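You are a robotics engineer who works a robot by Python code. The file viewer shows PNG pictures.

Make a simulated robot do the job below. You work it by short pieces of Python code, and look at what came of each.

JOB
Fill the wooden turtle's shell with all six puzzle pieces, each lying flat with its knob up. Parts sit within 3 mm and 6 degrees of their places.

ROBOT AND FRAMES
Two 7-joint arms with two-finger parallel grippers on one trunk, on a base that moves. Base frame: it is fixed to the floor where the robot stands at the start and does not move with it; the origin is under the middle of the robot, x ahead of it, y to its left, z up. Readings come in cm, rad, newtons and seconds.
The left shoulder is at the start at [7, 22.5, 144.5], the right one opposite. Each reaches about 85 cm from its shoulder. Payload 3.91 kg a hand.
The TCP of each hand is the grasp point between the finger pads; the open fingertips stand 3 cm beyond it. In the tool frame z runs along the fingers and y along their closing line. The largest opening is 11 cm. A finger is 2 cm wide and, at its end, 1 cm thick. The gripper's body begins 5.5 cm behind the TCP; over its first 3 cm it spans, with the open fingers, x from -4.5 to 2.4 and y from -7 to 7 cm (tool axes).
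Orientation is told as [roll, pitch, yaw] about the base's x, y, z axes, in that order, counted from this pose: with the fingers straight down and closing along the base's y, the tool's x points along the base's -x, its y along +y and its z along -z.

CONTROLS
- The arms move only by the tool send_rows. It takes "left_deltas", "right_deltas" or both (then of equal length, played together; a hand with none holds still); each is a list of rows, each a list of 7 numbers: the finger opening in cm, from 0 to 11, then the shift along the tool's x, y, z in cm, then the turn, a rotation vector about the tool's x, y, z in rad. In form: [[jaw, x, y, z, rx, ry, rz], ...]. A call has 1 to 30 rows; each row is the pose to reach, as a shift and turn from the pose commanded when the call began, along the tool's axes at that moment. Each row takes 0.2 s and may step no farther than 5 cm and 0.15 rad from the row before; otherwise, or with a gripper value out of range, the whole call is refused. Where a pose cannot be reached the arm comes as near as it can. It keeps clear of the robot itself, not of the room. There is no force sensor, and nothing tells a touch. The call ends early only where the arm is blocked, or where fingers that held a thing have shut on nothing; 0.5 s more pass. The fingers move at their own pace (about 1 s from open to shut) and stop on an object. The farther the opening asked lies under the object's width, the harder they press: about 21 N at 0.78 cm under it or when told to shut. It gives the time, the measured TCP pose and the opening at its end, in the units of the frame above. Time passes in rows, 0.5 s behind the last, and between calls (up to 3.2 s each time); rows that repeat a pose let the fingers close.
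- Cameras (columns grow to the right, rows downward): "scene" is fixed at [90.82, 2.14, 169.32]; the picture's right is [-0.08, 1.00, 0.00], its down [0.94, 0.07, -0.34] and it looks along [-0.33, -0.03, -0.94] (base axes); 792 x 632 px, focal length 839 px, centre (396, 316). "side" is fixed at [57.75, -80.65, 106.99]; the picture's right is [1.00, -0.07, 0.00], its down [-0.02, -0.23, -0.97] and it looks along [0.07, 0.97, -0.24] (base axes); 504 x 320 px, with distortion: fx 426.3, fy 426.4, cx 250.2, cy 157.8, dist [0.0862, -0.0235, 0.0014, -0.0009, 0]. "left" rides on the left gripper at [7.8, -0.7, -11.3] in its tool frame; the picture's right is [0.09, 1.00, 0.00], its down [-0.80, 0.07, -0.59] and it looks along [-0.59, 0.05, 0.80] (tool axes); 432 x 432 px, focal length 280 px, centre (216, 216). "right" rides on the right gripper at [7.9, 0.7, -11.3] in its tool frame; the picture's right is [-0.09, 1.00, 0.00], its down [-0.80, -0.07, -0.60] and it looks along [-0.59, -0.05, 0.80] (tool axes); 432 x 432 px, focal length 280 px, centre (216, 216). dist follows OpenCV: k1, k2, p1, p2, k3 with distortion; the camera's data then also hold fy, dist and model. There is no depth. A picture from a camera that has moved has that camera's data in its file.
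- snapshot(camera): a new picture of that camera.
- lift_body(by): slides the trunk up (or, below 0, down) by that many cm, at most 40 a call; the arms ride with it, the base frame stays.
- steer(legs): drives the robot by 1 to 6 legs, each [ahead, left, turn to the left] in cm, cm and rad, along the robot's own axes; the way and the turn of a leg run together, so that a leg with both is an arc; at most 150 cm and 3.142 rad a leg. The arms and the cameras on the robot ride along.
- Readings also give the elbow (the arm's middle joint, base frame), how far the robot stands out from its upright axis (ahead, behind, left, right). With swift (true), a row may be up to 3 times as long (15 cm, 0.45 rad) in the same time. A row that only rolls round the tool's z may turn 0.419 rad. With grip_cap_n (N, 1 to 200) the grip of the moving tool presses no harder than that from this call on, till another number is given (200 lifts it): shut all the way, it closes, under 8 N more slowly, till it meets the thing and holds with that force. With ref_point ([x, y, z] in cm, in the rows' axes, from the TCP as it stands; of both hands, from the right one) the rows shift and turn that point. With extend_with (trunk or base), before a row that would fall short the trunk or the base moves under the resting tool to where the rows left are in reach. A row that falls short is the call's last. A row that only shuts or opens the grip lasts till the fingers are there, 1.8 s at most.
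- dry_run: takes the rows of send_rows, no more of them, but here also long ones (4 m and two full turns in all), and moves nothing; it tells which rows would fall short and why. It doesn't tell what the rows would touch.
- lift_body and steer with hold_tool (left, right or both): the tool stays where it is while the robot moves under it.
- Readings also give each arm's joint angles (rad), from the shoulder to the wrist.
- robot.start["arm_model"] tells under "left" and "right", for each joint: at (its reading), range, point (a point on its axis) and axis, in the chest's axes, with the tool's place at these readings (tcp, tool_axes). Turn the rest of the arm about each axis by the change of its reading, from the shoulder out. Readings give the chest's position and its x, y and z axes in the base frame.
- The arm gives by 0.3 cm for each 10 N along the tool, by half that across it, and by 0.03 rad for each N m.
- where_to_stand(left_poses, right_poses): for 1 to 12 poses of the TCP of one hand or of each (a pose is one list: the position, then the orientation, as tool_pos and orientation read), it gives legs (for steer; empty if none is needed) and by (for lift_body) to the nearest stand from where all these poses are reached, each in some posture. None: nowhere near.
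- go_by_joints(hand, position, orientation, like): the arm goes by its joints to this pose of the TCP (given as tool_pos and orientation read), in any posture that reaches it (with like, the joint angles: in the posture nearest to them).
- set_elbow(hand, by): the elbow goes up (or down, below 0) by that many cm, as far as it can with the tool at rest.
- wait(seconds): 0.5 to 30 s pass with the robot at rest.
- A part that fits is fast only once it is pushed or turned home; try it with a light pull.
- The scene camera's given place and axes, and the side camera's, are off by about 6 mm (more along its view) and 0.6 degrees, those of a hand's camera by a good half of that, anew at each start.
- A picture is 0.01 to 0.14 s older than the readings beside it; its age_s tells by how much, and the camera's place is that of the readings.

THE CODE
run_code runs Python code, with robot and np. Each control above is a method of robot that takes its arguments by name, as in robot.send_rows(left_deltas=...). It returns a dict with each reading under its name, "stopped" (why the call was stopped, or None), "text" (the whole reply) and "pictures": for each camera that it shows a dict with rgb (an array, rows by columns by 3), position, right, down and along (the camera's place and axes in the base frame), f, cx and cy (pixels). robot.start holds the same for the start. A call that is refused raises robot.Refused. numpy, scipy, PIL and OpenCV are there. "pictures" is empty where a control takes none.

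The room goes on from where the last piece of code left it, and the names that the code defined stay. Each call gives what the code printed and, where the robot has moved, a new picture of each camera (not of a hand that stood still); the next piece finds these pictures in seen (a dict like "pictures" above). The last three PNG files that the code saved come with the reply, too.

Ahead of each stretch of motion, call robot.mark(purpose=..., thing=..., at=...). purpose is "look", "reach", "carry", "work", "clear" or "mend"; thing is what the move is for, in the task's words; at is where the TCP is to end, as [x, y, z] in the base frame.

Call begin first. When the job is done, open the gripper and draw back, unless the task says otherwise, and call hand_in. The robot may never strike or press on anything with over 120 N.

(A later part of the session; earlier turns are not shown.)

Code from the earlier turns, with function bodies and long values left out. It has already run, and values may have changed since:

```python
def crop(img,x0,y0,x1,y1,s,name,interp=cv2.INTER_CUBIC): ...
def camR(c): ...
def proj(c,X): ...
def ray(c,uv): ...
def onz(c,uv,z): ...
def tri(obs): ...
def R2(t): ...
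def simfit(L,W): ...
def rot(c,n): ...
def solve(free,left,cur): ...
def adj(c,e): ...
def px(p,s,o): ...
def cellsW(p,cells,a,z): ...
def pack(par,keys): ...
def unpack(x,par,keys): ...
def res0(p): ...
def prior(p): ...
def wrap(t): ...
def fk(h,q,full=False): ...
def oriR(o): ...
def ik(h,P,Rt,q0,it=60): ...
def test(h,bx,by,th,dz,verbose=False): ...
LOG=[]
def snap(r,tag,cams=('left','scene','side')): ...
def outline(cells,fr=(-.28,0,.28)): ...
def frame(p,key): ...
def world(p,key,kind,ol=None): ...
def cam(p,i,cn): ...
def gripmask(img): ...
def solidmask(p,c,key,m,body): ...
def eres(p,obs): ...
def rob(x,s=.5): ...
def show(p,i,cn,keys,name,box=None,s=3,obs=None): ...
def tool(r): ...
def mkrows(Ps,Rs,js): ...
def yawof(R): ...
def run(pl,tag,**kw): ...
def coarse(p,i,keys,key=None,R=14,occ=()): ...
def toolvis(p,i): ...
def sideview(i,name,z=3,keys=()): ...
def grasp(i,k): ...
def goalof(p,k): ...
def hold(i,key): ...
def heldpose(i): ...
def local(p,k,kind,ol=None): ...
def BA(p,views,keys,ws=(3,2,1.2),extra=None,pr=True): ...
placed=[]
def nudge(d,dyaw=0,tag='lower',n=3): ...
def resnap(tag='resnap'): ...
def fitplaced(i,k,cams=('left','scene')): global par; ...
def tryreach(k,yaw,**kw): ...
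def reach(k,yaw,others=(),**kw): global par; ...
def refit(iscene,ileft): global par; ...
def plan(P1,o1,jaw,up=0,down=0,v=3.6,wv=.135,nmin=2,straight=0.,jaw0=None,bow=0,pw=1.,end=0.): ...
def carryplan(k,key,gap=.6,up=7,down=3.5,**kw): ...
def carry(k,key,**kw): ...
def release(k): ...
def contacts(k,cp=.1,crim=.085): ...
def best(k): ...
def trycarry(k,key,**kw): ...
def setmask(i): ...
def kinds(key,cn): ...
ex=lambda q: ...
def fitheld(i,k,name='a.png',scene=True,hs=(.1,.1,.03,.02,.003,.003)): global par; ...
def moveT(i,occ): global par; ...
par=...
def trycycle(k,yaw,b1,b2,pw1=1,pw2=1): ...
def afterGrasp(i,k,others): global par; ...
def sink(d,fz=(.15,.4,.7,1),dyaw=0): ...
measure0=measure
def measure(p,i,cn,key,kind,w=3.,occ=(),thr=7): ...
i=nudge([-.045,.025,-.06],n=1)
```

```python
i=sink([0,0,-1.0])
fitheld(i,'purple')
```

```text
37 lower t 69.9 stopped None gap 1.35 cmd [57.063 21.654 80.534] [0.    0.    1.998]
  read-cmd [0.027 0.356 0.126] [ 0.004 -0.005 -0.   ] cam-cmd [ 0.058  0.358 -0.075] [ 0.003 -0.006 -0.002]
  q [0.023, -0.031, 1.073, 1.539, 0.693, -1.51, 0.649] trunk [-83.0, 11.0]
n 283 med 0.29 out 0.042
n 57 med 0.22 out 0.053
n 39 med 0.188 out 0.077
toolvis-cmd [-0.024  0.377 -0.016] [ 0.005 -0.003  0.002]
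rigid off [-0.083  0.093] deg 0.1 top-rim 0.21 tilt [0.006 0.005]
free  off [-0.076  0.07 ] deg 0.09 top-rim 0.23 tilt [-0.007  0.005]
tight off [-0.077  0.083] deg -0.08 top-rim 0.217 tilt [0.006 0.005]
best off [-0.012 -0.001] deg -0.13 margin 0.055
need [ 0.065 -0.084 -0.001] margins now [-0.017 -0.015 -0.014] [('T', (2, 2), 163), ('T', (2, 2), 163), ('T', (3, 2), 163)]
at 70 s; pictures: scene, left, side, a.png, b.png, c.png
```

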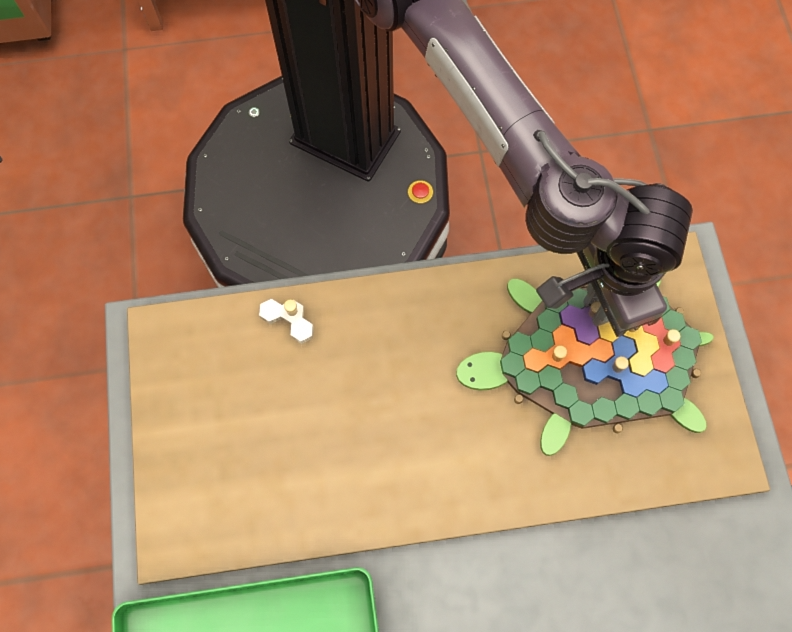

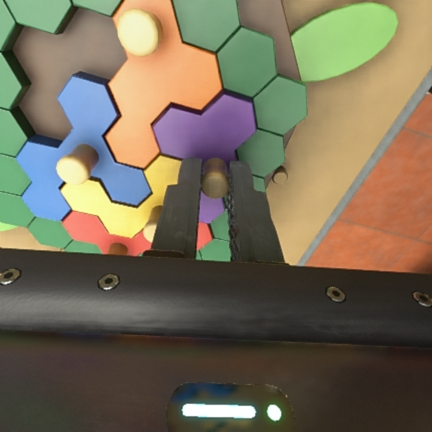

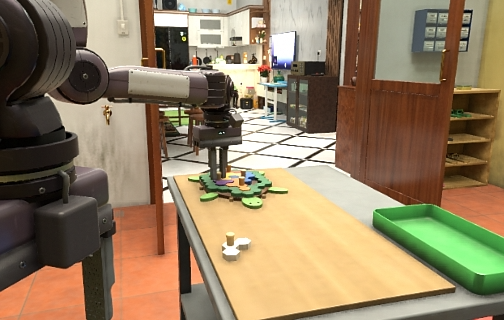

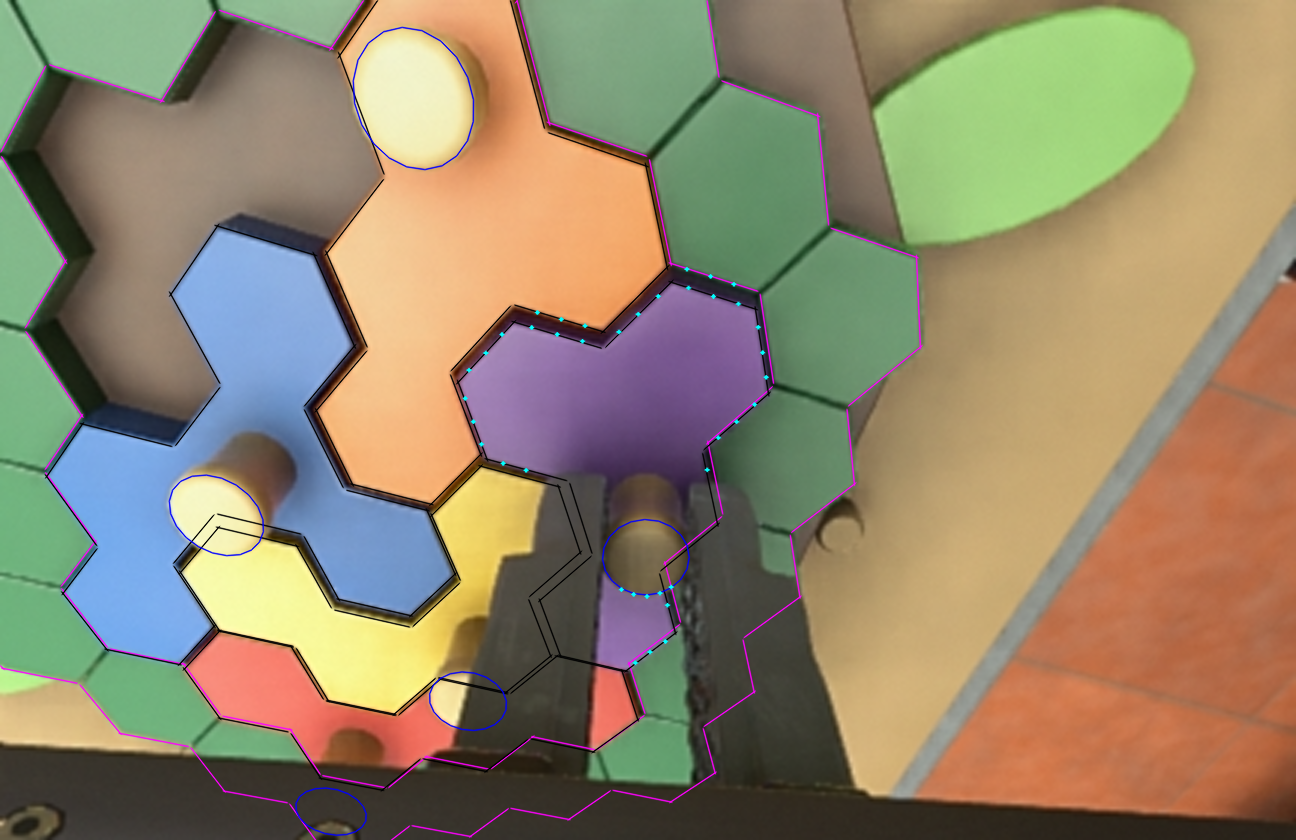

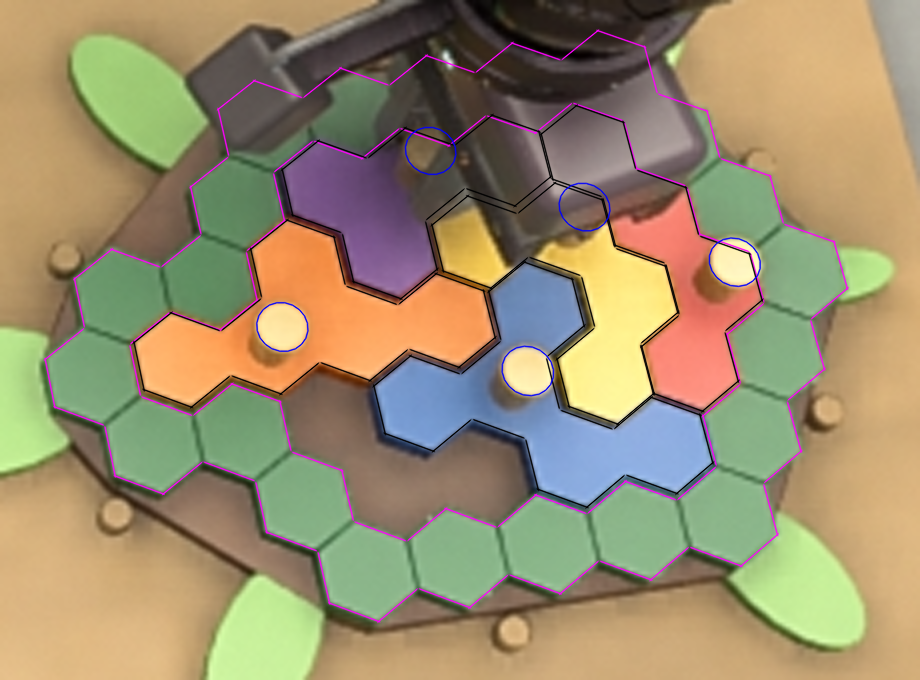

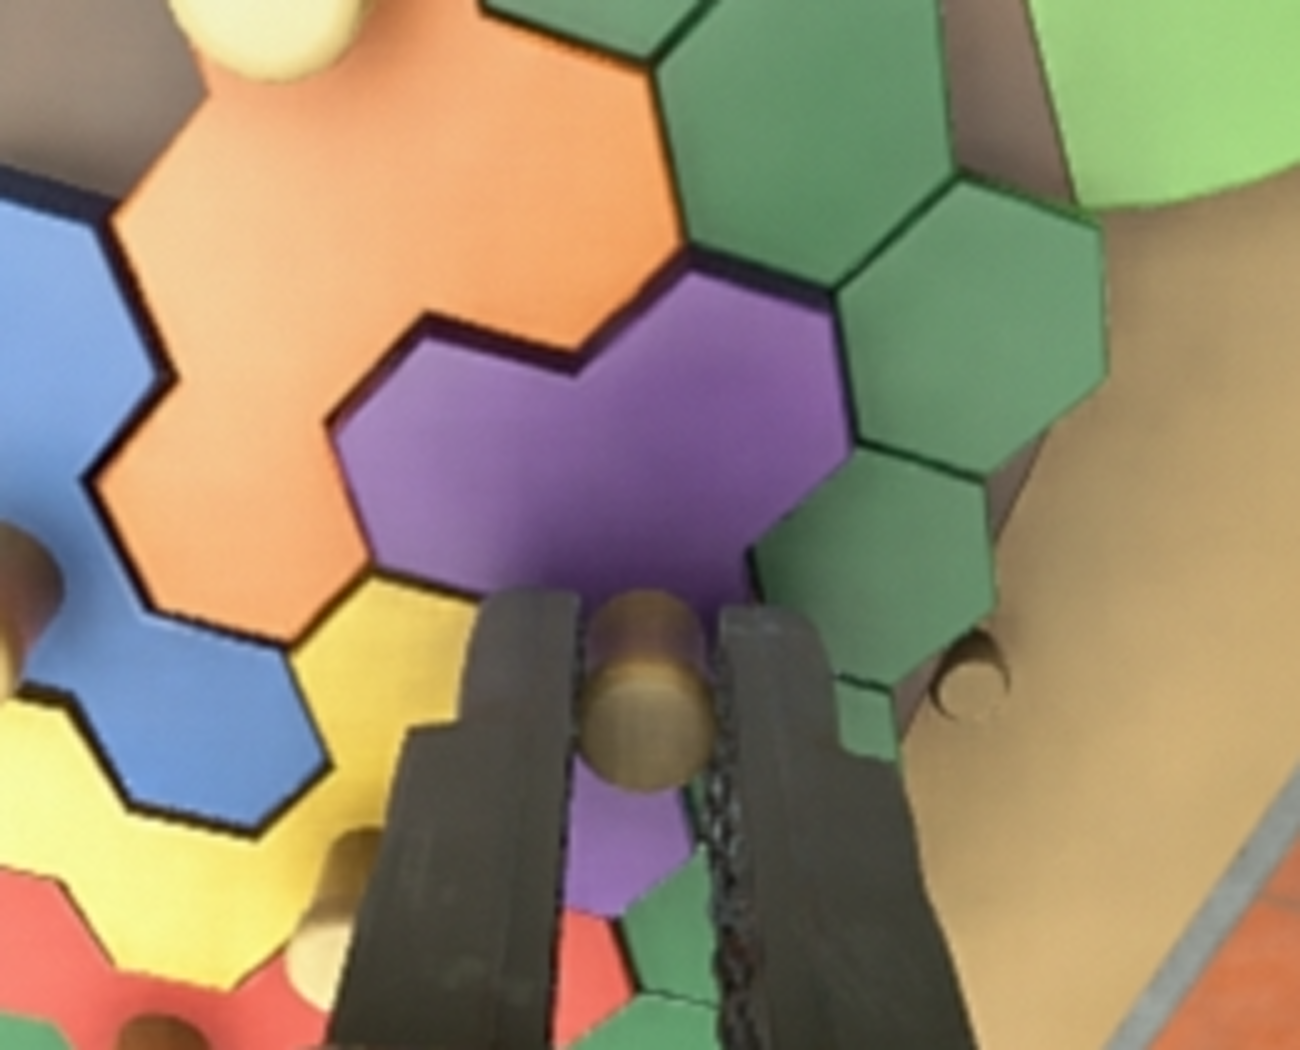

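```python
ir=release('purple')
for yaw in (2.0,1.7,1.4,2.3):
    for b1,b2 in ((0,0),(0,5),(4,4),(4,8),(8,8),(8,12)): print(yaw,b1,b2,trycycle('white',yaw,b1,b2))
```

```text
38 release purple t 70.7 stopped None gap 2.84 cmd [57.063 21.654 80.534] [0.    0.    1.998]
  read-cmd [0.017 0.366 0.126] [-0.003 -0.002 -0.002] cam-cmd [-0.054  0.427  0.062] [-0.003 -0.002  0.001]
  q [0.03, -0.037, 1.084, 1.543, 0.689, -1.503, 0.644] trunk [-83.0, 11.0]
n 251 med 0.276 out 0.04
n 53 med 0.259 out 0.0
off [-0.061  0.073] deg 0.09 top-rim 0.088 tilt [0.003 0.015]
2.0 0 0 ('every row is in reach', 12, 'left hand would fall short: row 22, 23, 24, 25, 26, 27, 28, 29 (row 22: the arm would meet')
2.0 0 5 ('every row is in reach', 12, 'left hand would fall short: row 23, 24, 25, 26, 27, 28, 29 (row 23: the arm would meet the')
2.0 4 4 ('every row is in reach', 12, 'left hand would fall short: row 23, 24, 25, 26, 27, 28, 29 (row 23: the arm would meet the')
2.0 4 8 ('every row is in reach', 12, "left hand would fall short: row 24, 25, 26, 27 (row 24: the arm would meet the robot's bod")
2.0 8 8 ('every row is in reach', 12, "left hand would fall short: row 24, 25, 26 (row 24: the arm would meet the robot's body; s")
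2.0 8 12 ('every row is in reach', 12, 'every row is in reach')
1.7 0 0 ('every row is in reach', 12, 'left hand would fall short: row 21, 22, 23, 24, 25, 26, 27 (row 21: the arm would meet the')
1.7 0 5 ('every row is in reach', 12, 'left hand would fall short: row 21, 22, 23, 24, 25, 26, 27 (row 21: the arm would meet the')
1.7 4 4 ('every row is in reach', 12, 'left hand would fall short: row 21, 22, 23, 24, 25, 26, 27 (row 21: the arm would meet the')
1.7 4 8 ('every row is in reach', 12, 'left hand would fall short: row 22, 23, 24, 25, 26, 27 (row 22: the arm would meet the rob')
1.7 8 8 ('every row is in reach', 12, 'left hand would fall short: row 22, 23, 24, 25, 26, 27 (row 22: the arm would meet the rob')
1.7 8 12 ('every row is in reach', 12, 'every row is in reach')
1.4 0 0 ('every row is in reach', 12, 'left hand would fall short: row 20, 21, 22, 23, 24, 25, 26 (row 20: the arm would meet the')
1.4 0 5 ('every row is in reach', 12, 'left hand would fall short: row 20, 21, 22, 23, 24, 25, 26 (row 20: the arm would meet the')
1.4 4 4 ('every row is in reach', 12, 'left hand would fall short: row 20, 21, 22, 23, 24, 25, 26 (row 20: the arm would meet the')
1.4 4 8 ('every row is in reach', 12, 'left hand would fall short: row 21, 22, 23, 24, 25, 26 (row 21: the arm would meet the rob')
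1.4 8 8 ('every row is in reach', 12, 'left hand would fall short: row 21, 22, 23, 24, 25, 26 (row 21: the arm would meet the rob')
1.4 8 12 ('every row is in reach', 12, 'left hand would fall short: row 25, 26 (row 25: joint 5, 7 at its end (1 is at the shoulde')
2.3 0 0 ('every row is in reach', 12, 'left hand would fall short: row 23, 24, 25, 26, 27, 28, 29 (row 23: the arm would meet the')
2.3 0 5 ('every row is in reach', 12, "left hand would fall short: row 24, 25, 26, 27, 28 (row 24: the arm would meet the robot's")
2.3 4 4 ('every row is in reach', 12, 'left hand would fall short: row 24, 25, 26, 27, 28, 29 (row 24: the arm would meet the rob')
2.3 4 8 ('every row is in reach', 12, 'every row is in reach')
2.3 8 8 ('every row is in reach', 12, 'every row is in reach')
2.3 8 12 ('every row is in reach', 12, 'every row is in reach')
at 71 s; pictures: scene, left, side, a.png, b.png
```

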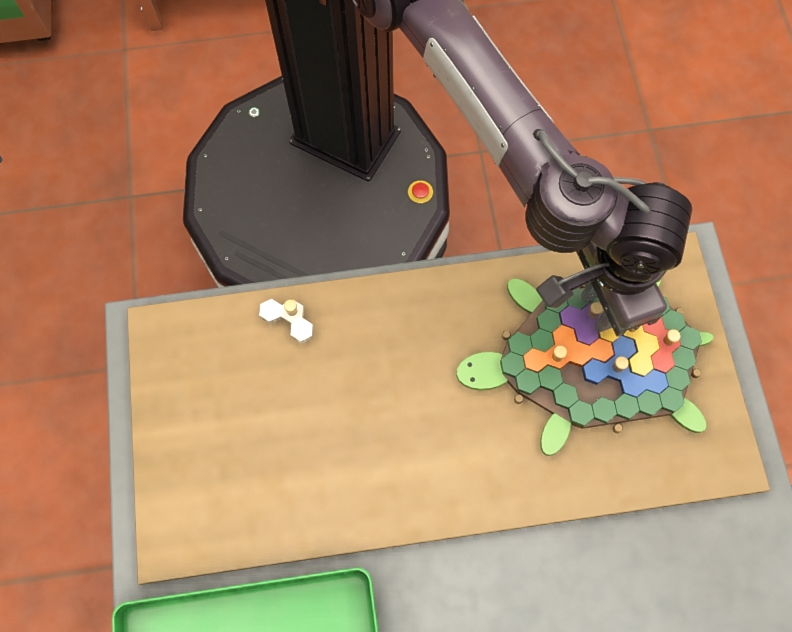

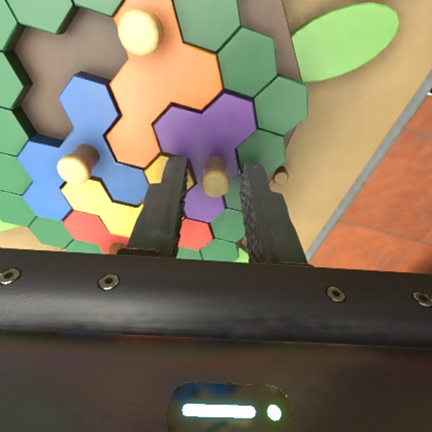

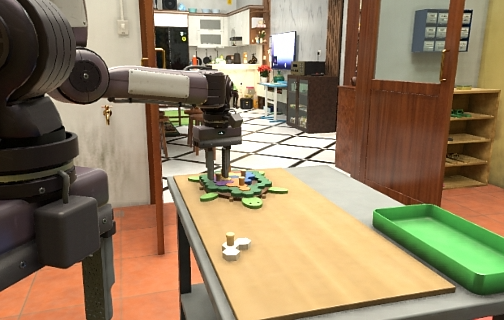

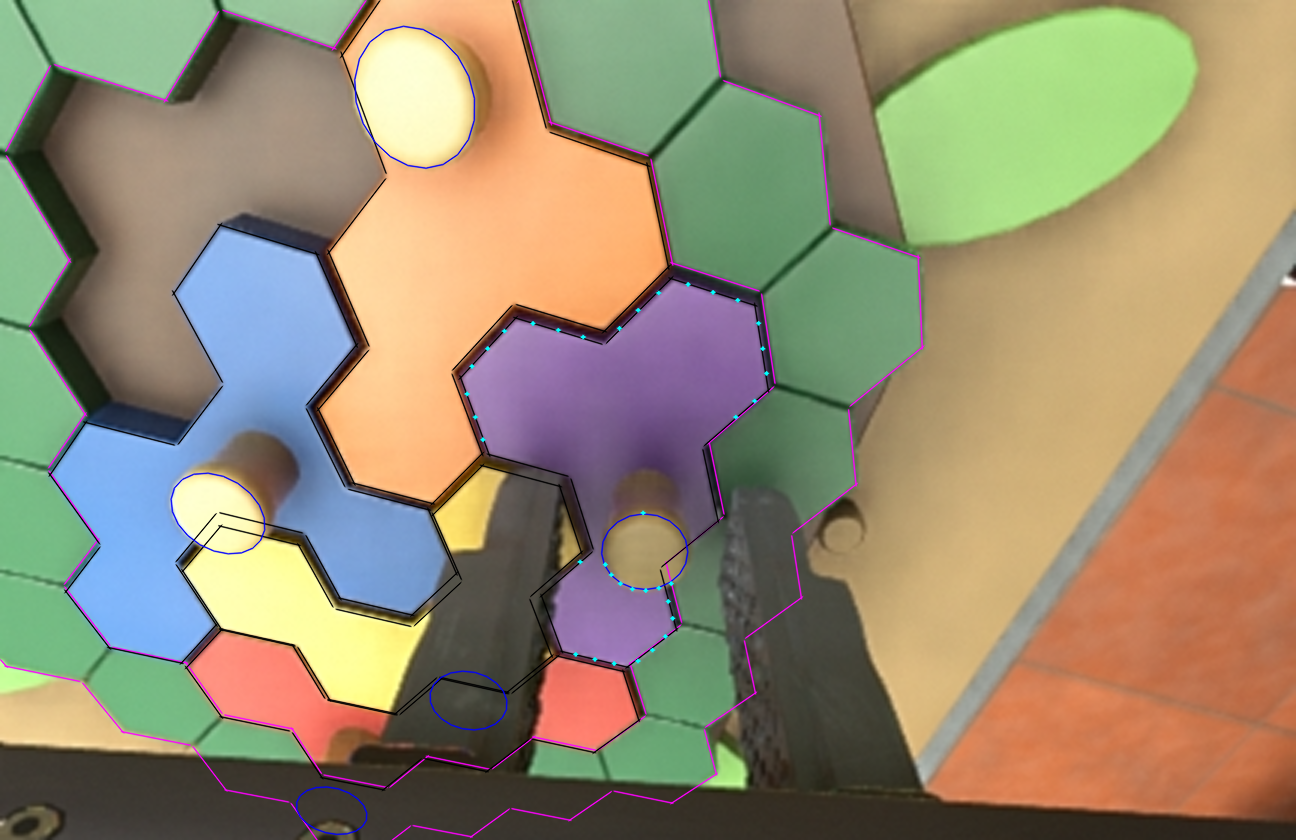

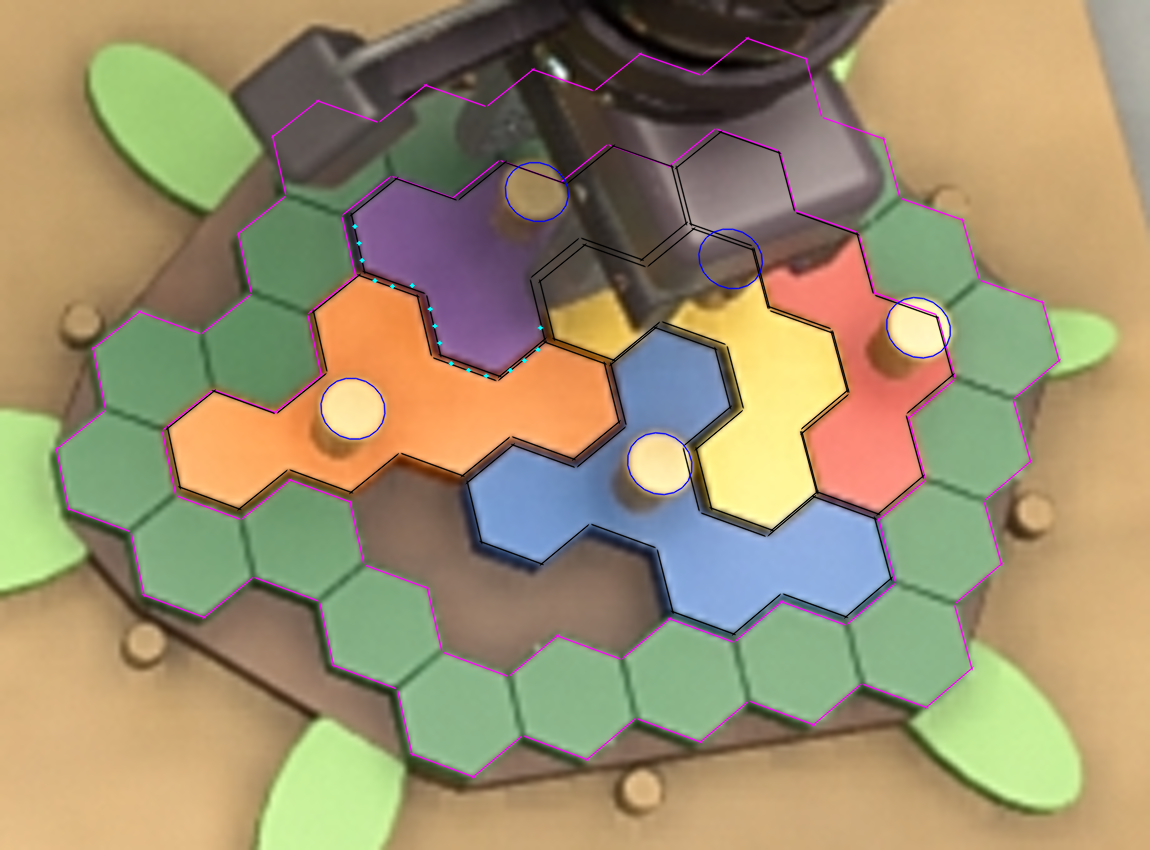

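```python
for yaw in (2.45,2.6,2.8):
    for b1,b2 in ((0,0),(0,3),(0,6),(3,3),(3,6),(3,9)): print(yaw,b1,b2,trycycle('white',yaw,b1,b2))
```

```text
2.45 0 0 ('every row is in reach', 12, 'left hand would fall short: row 24, 25, 26, 27, 28, 29 (row 24: the arm would meet the rob')
2.45 0 3 ('every row is in reach', 12, "left hand would fall short: row 24, 25, 26, 27, 28 (row 24: the arm would meet the robot's")
2.45 0 6 ('every row is in reach', 12, "left hand would fall short: row 24 (row 24: the arm would meet the robot's body; short by ")
2.45 3 3 ('every row is in reach', 12, "left hand would fall short: row 24, 25, 26, 27, 28 (row 24: the arm would meet the robot's")
2.45 3 6 ('every row is in reach', 12, 'every row is in reach')
2.45 3 9 ('every row is in reach', 12, 'every row is in reach')
2.6 0 0 ('every row is in reach', 12, "left hand would fall short: row 24, 25, 26, 27, 28 (row 24: the arm would meet the robot's")
2.6 0 3 ('every row is in reach', 12, "left hand would fall short: row 24 (row 24: the arm would meet the robot's body; short by ")
2.6 0 6 ('every row is in reach', 12, "left hand would fall short: row 25 (row 25: the arm would meet the robot's body; short by ")
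2.6 3 3 ('every row is in reach', 12, "left hand would fall short: row 25 (row 25: the arm would meet the robot's body; short by ")
2.6 3 6 ('every row is in reach', 12, 'every row is in reach')
2.6 3 9 ('every row is in reach', 12, 'every row is in reach')
2.8 0 0 ('every row is in reach', 12, "left hand would fall short: row 25 (row 25: the arm would meet the robot's body; short by ")
2.8 0 3 ('every row is in reach', 12, 'every row is in reach')
2.8 0 6 ('every row is in reach', 12, 'every row is in reach')
2.8 3 3 ('every row is in reach', 12, 'every row is in reach')
2.8 3 6 ('every row is in reach', 12, 'every row is in reach')
2.8 3 9 ('every row is in reach', 12, 'every row is in reach')
at 71 s; pictures: scene, side
```

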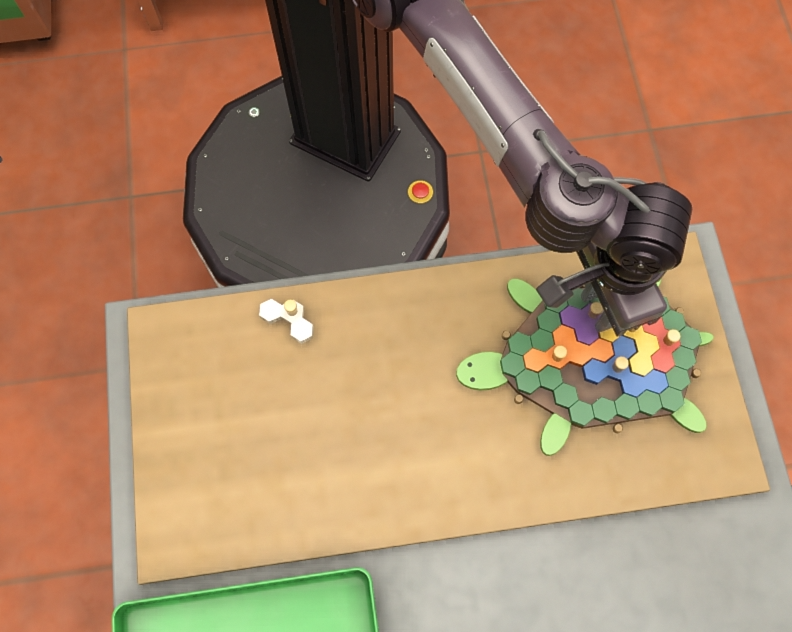

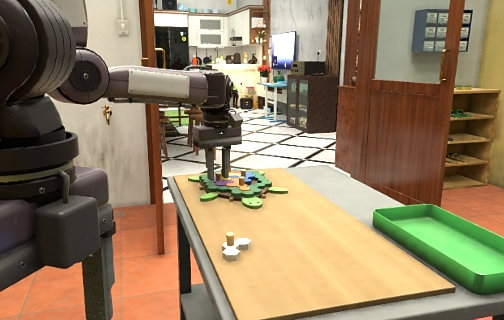

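```python
i=reach('white',2.8,bow=2)
refit(i,ir);best('white')
show(par,i,'scene',['T']+placed,'b.png',box=(490,270,720,440),s=5)
```

```text
14 [81.044 82.405 84.147 85.091 85.552 85.766 85.805 85.694 85.433 84.996 84.304 83.375 82.395 81.9  ]
39 white hover t 74.4 stopped None gap 3.16 cmd [ 59.095 -13.829  81.9  ] [0.  0.  2.8]
  read-cmd [-0.035  0.359  0.15 ] [-0.002  0.    -0.004] cam-cmd [-0.02   0.332  0.013] [-0.003 -0.001 -0.002]
  q [-0.14, 0.0, -0.155, 1.7, 1.154, -1.545, 2.215] trunk [-83.0, 11.0]
(np.float64(484.98525989004816), 2, -1)
n39 [-0.065  0.032  0.057  0.001 -0.    -0.   ]
white [ 59.201 -13.452  -1.541] +- [0.006 0.007 0.002]
n 240 med 0.256 out 0.033
toolvis-cmd [-0.048  0.412 -0.022] [-0.003  0.     2.798] knob top in tool [ 0.155 -0.007  3.6  ]
n 632 med 0.177 out 0.021
 scene only red_p [0.026 0.028] 0.12
 scene only yellow_p [-0.016  0.14 ] -0.06
 scene only blue_p [ 0.011 -0.024] 0.13
 scene only orange_p [-0.043 -0.036] -0.11
 scene only purple_p [-0.039  0.045] -0.12
n 947 med 0.203 out 0.02
T [63.933 12.686  1.801] n [-0.032 -0.043  0.036  0.003  0.002  0.001]
red_p [0.014 0.025] 0.03 [0.196]
yellow_p [-0.02   0.129] 0.01 [0.184]
blue_p [ 0.002 -0.017] 0.06 [0.191]
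orange_p [-0.041 -0.036] -0.06 [0.197]
purple_p [-0.045  0.039] -0.0 [0.174]
best off [-0.009 -0.005] deg -0.05 margin 0.081
at 74 s; pictures: scene, left, side, a.png, b.png
```

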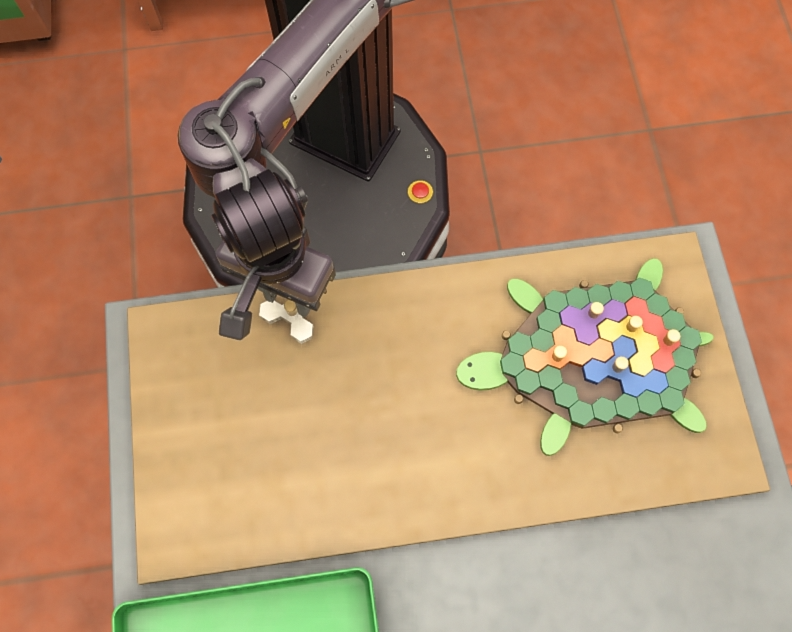

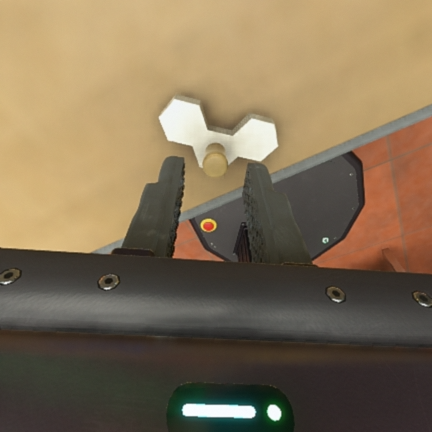

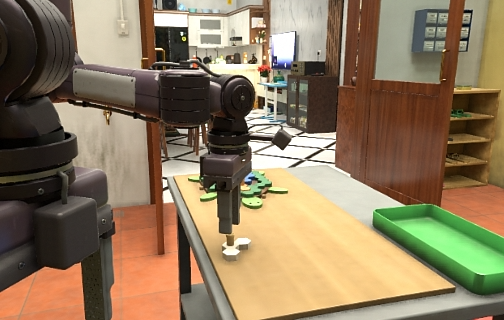

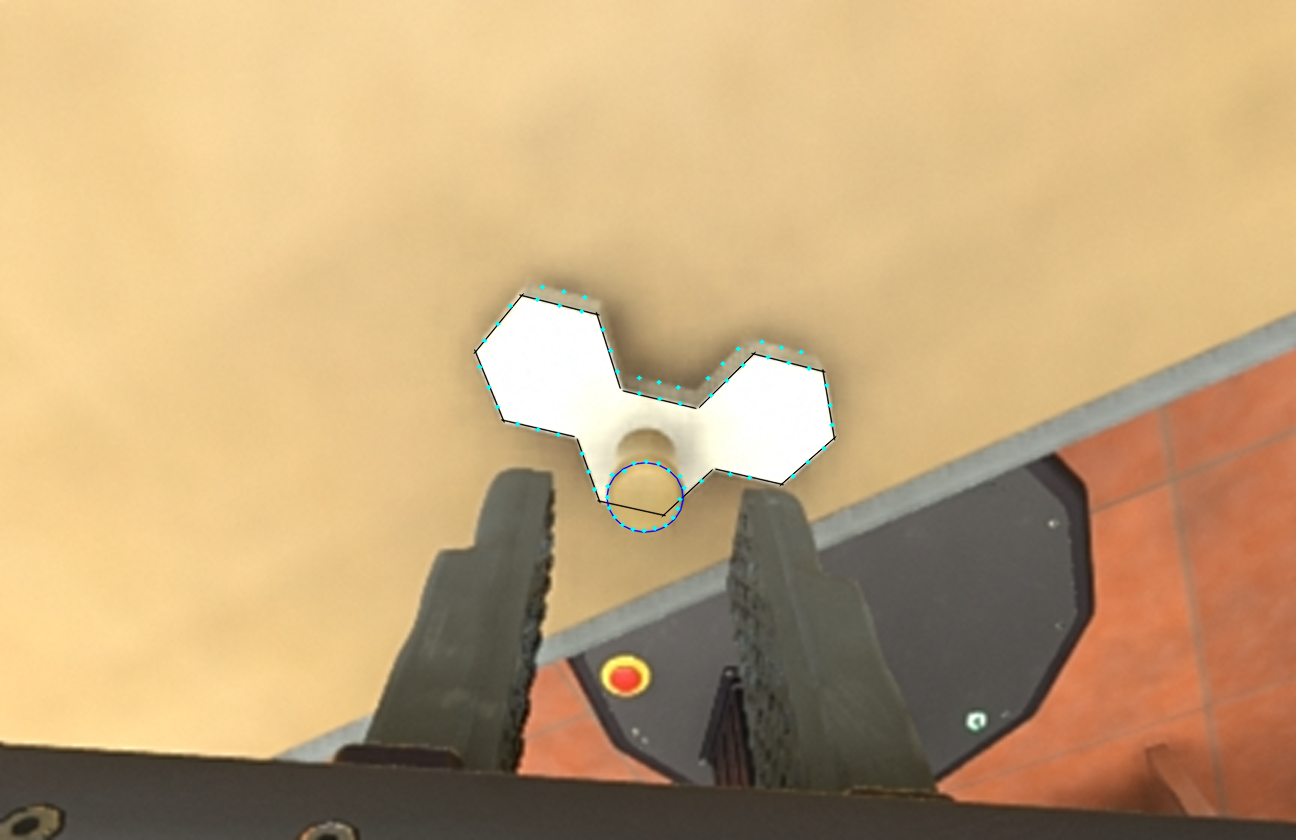

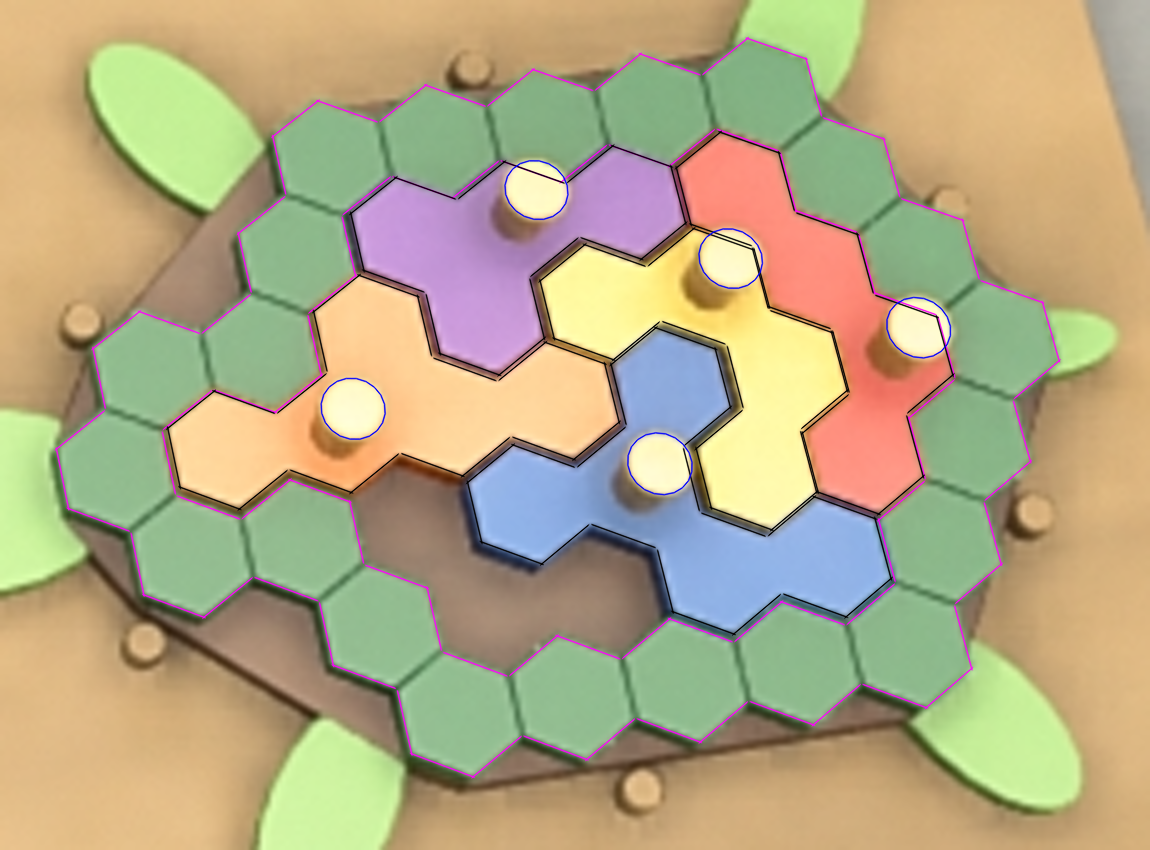

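```python
i=grasp(39,'white');afterGrasp(i,'white',[])
assert 1.2<LOG[i]['r']['left_finger_gap']<1.5
OFFT=np.array([.04,.34,.02])
res={b:trycarry('white','white_g',gap=.9,bow=b,wv=.145) for b in (2,4,6,8)};print(res)
b=[b for b in (4,6,8) if 'every row' in res[b]][0]
i=carry('white','white_g',gap=.9,bow=b,wv=.145)
```

```text
delta [ 0.063 -0.05  -2.3  ]
40 white grasp t 76.4 stopped None gap 1.37 cmd [ 59.158 -13.878  79.6  ] [0.  0.  2.8]
  read-cmd [0.032 0.448 0.22 ] [-0.002  0.    -0.005] cam-cmd [0.03  0.272 0.102] [-0.001 -0.003 -0.003]
  q [-0.129, -0.113, -0.047, 1.634, 1.079, -1.433, 2.169] trunk [-83.0, 11.0]
(np.float64(374.4384536073219), 2, -1)
n40 [-0.071  0.024  0.012  0.    -0.001 -0.   ]
white_g [ 59.182 -13.501  -1.54 ] +- [0.017 0.018 0.003]
n 82 med 0.184 out 0.134
toolvis-cmd [0.028 0.353 0.104] [-0.002 -0.003 -0.003] moved [-0.018 -0.049  0.   ]
in tool [-0.004 -0.016  3.373] [111.488   0.145   0.113]
{2: '25 every row is in reach', 4: '25 every row is in reach', 6: '25 every row is in reach', 8: '25 every row is in reach'}
25 turn -168.6 z [80.1 81.5 83.4 84.5 85.1 85.5 85.8 86.1 86.3 86.4 86.5 86.5 86.6 86.6 86.5 86.4 86.3 86.2 86.  85.7 85.4 84.9 84.2 82.9 82.3] knob clearance [7.   5.84 0.58 0.58 5.85]
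41 white over place t 83.2 stopped None gap 1.37 cmd [66.5   20.962 82.346] [ 0.     0.    -0.142]
  read-cmd [-0.08   0.358  0.054] [-0.002  0.     0.001] cam-cmd [0.011 0.294 0.017] [-0.003 -0.001  0.002]
  q [0.073, 0.255, 1.105, 1.272, -0.942, -1.506, 0.098] trunk [-83.0, 11.0]
n 345 med 0.32 out 0.07
n 52 med 0.26 out 0.058
n 47 med 0.257 out 0.0
toolvis-cmd [ 0.003  0.409 -0.029] [-0.003  0.     0.005]
rigid off [-0.036  0.049] deg 0.45 top-rim 1.876 tilt [-0.001  0.003]
free  off [-0.035  0.066] deg 0.82 top-rim 1.849 tilt [0.008 0.007]
tight off [-0.045  0.064] deg 0.63 top-rim 1.876 tilt [-0.     0.003]
best off [-0.009 -0.005] deg -0.05 margin 0.081
need [ 0.036 -0.07  -0.012] margins now [-0.001  0.005  0.013] [('blue_p', (5, -2), 163), ('blue_p', (5, -2), 103), ('blue_p', (5, -2), 163)]
at 83 s; pictures: scene, left, side, a.png, b.png, c.png
```

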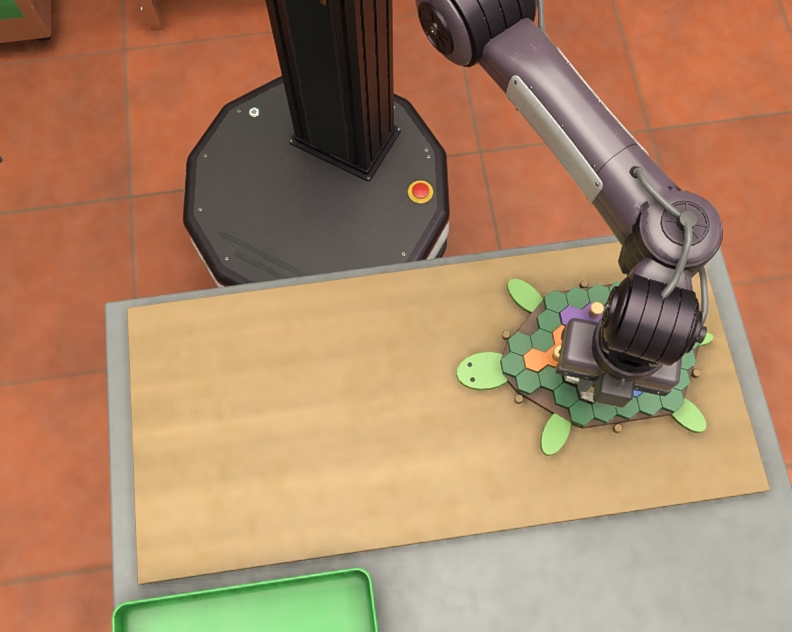

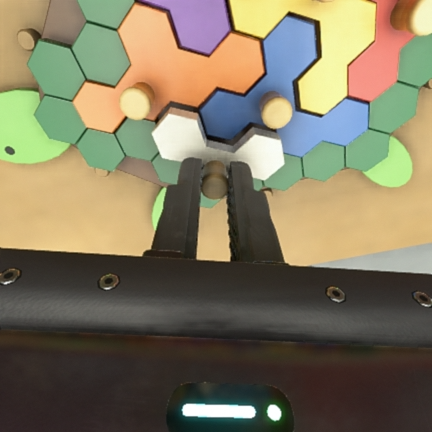

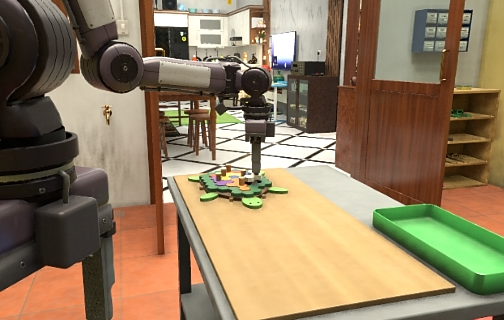

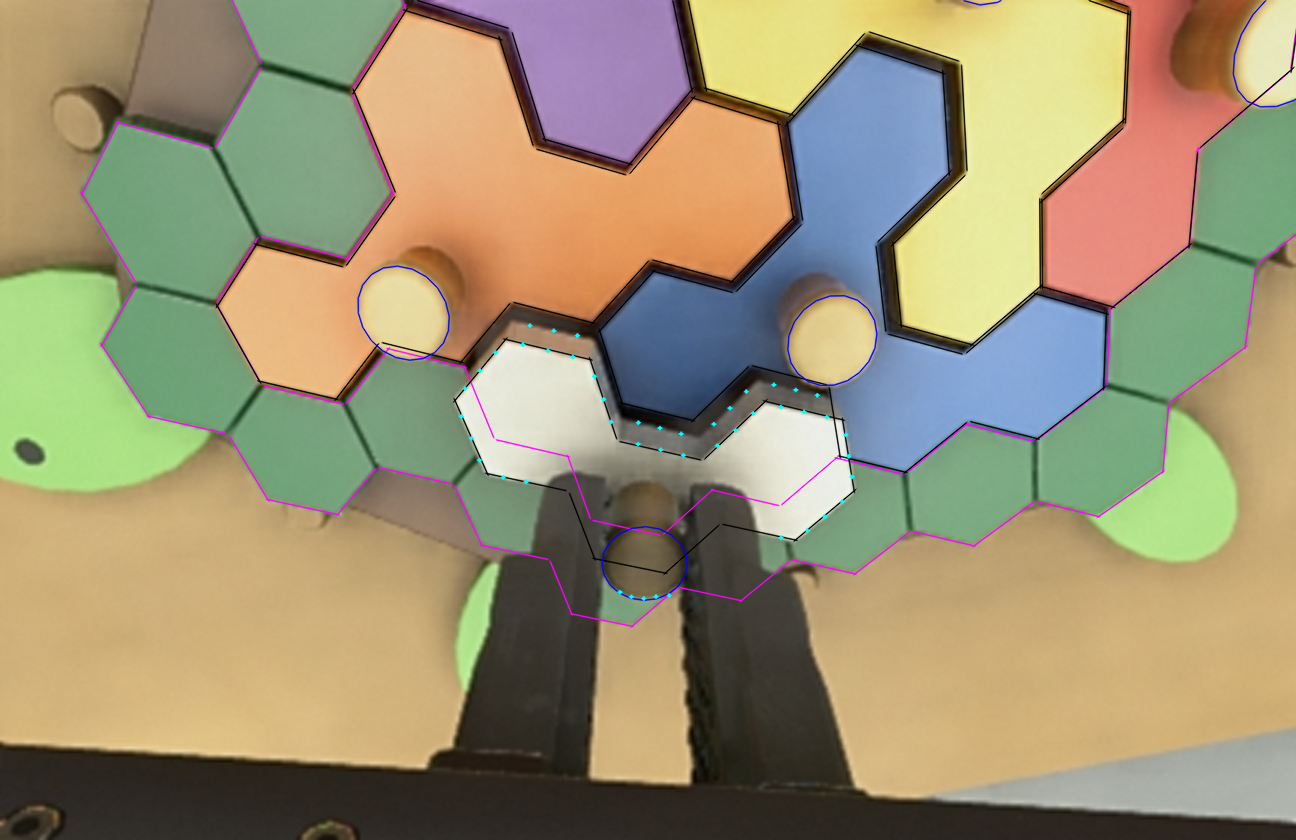

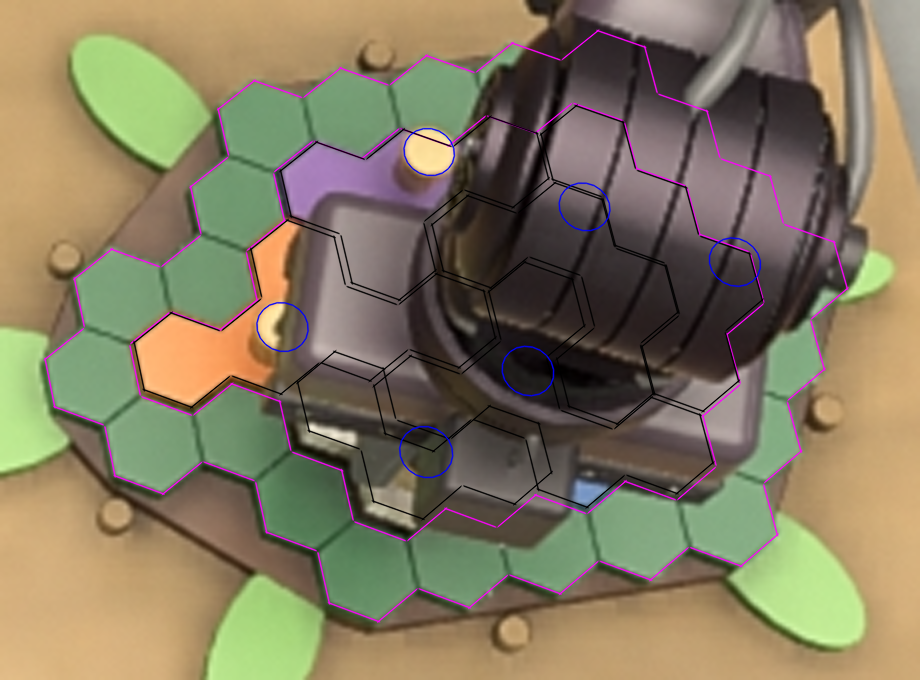

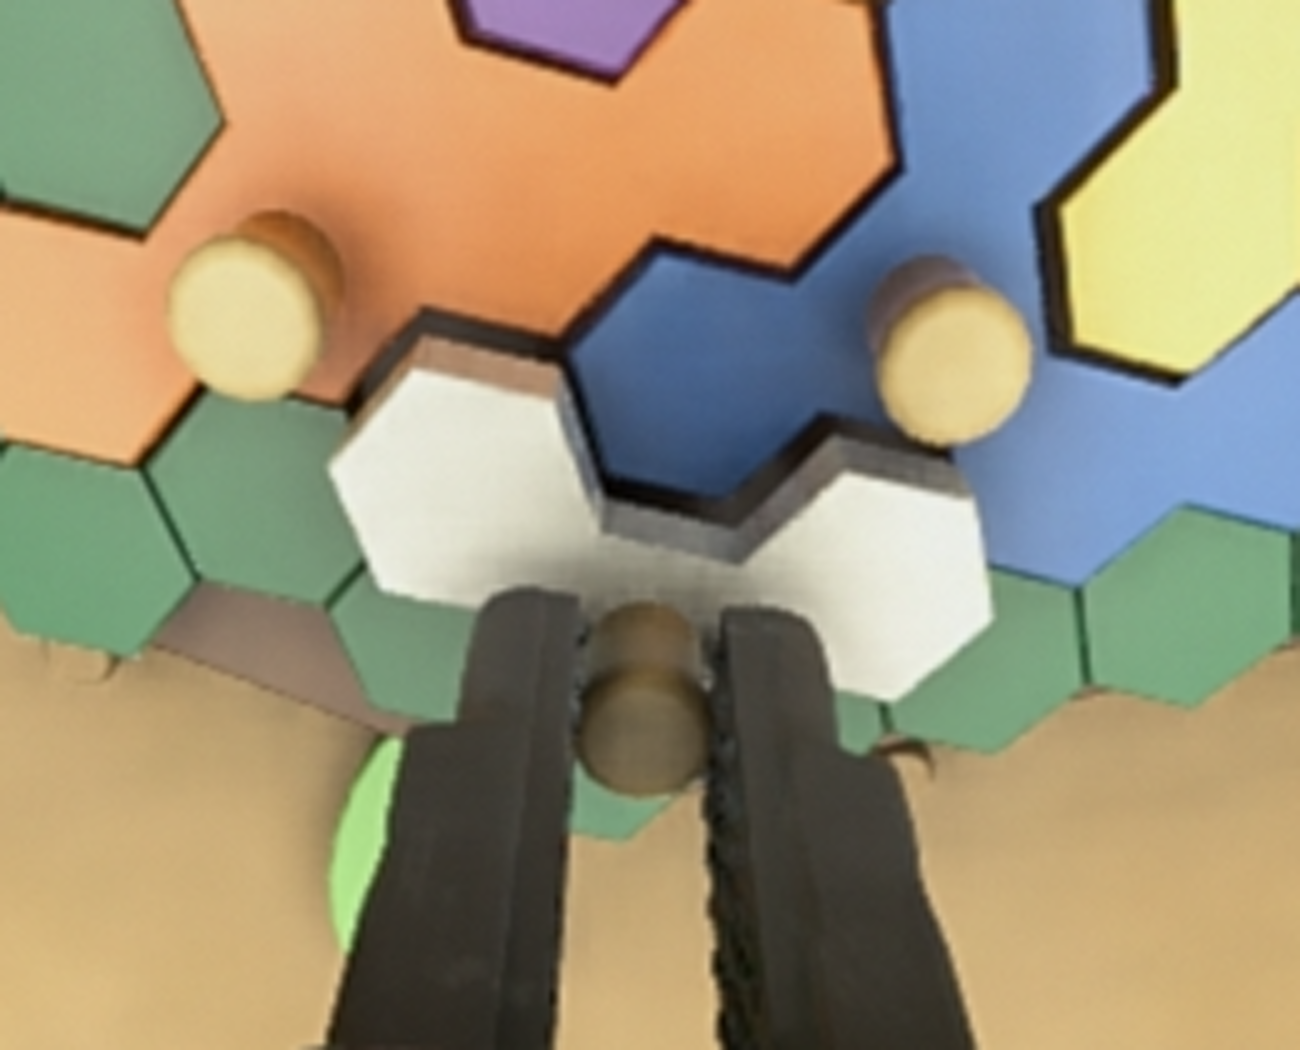

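```python
hold(41,'white_h')
i=nudge([.01,-.035,-.55],dyaw=-.008,n=3)
fitheld(i,'white')
```

```text
in tool [ 0.007 -0.002  3.373] [111.67    0.177   0.116]
42 lower t 84.2 stopped None gap 1.37 cmd [66.51  20.927 81.796] [ 0.    0.   -0.15]
  read-cmd [-0.09   0.193  0.144] [-0.003  0.001  0.001] cam-cmd [0.059 0.303 0.114] [-0.001  0.001  0.002]
  q [0.065, 0.264, 1.087, 1.257, -0.932, -1.489, 0.096] trunk [-83.0, 11.0]
n 345 med 0.333 out 0.049
n 51 med 0.293 out 0.059
n 47 med 0.262 out 0.0
toolvis-cmd [0.069 0.336 0.036] [-0.003  0.002  0.004]
rigid off [ 0.024 -0.043] deg 0.12 top-rim 1.391 tilt [-0.     0.005]
free  off [ 0.031 -0.043] deg 0.3 top-rim 1.362 tilt [0.009 0.008]
tight off [ 0.022 -0.044] deg 0.16 top-rim 1.389 tilt [0.    0.005]
best off [-0.009 -0.005] deg -0.05 margin 0.081
need [-0.031  0.039 -0.004] margins now [0.029 0.033 0.035] [('T', (3, -1), -77), ('T', (3, -1), -77), ('T', (4, -2), -77)]
at 84 s; pictures: scene, left, side, a.png, b.png, c.png
```

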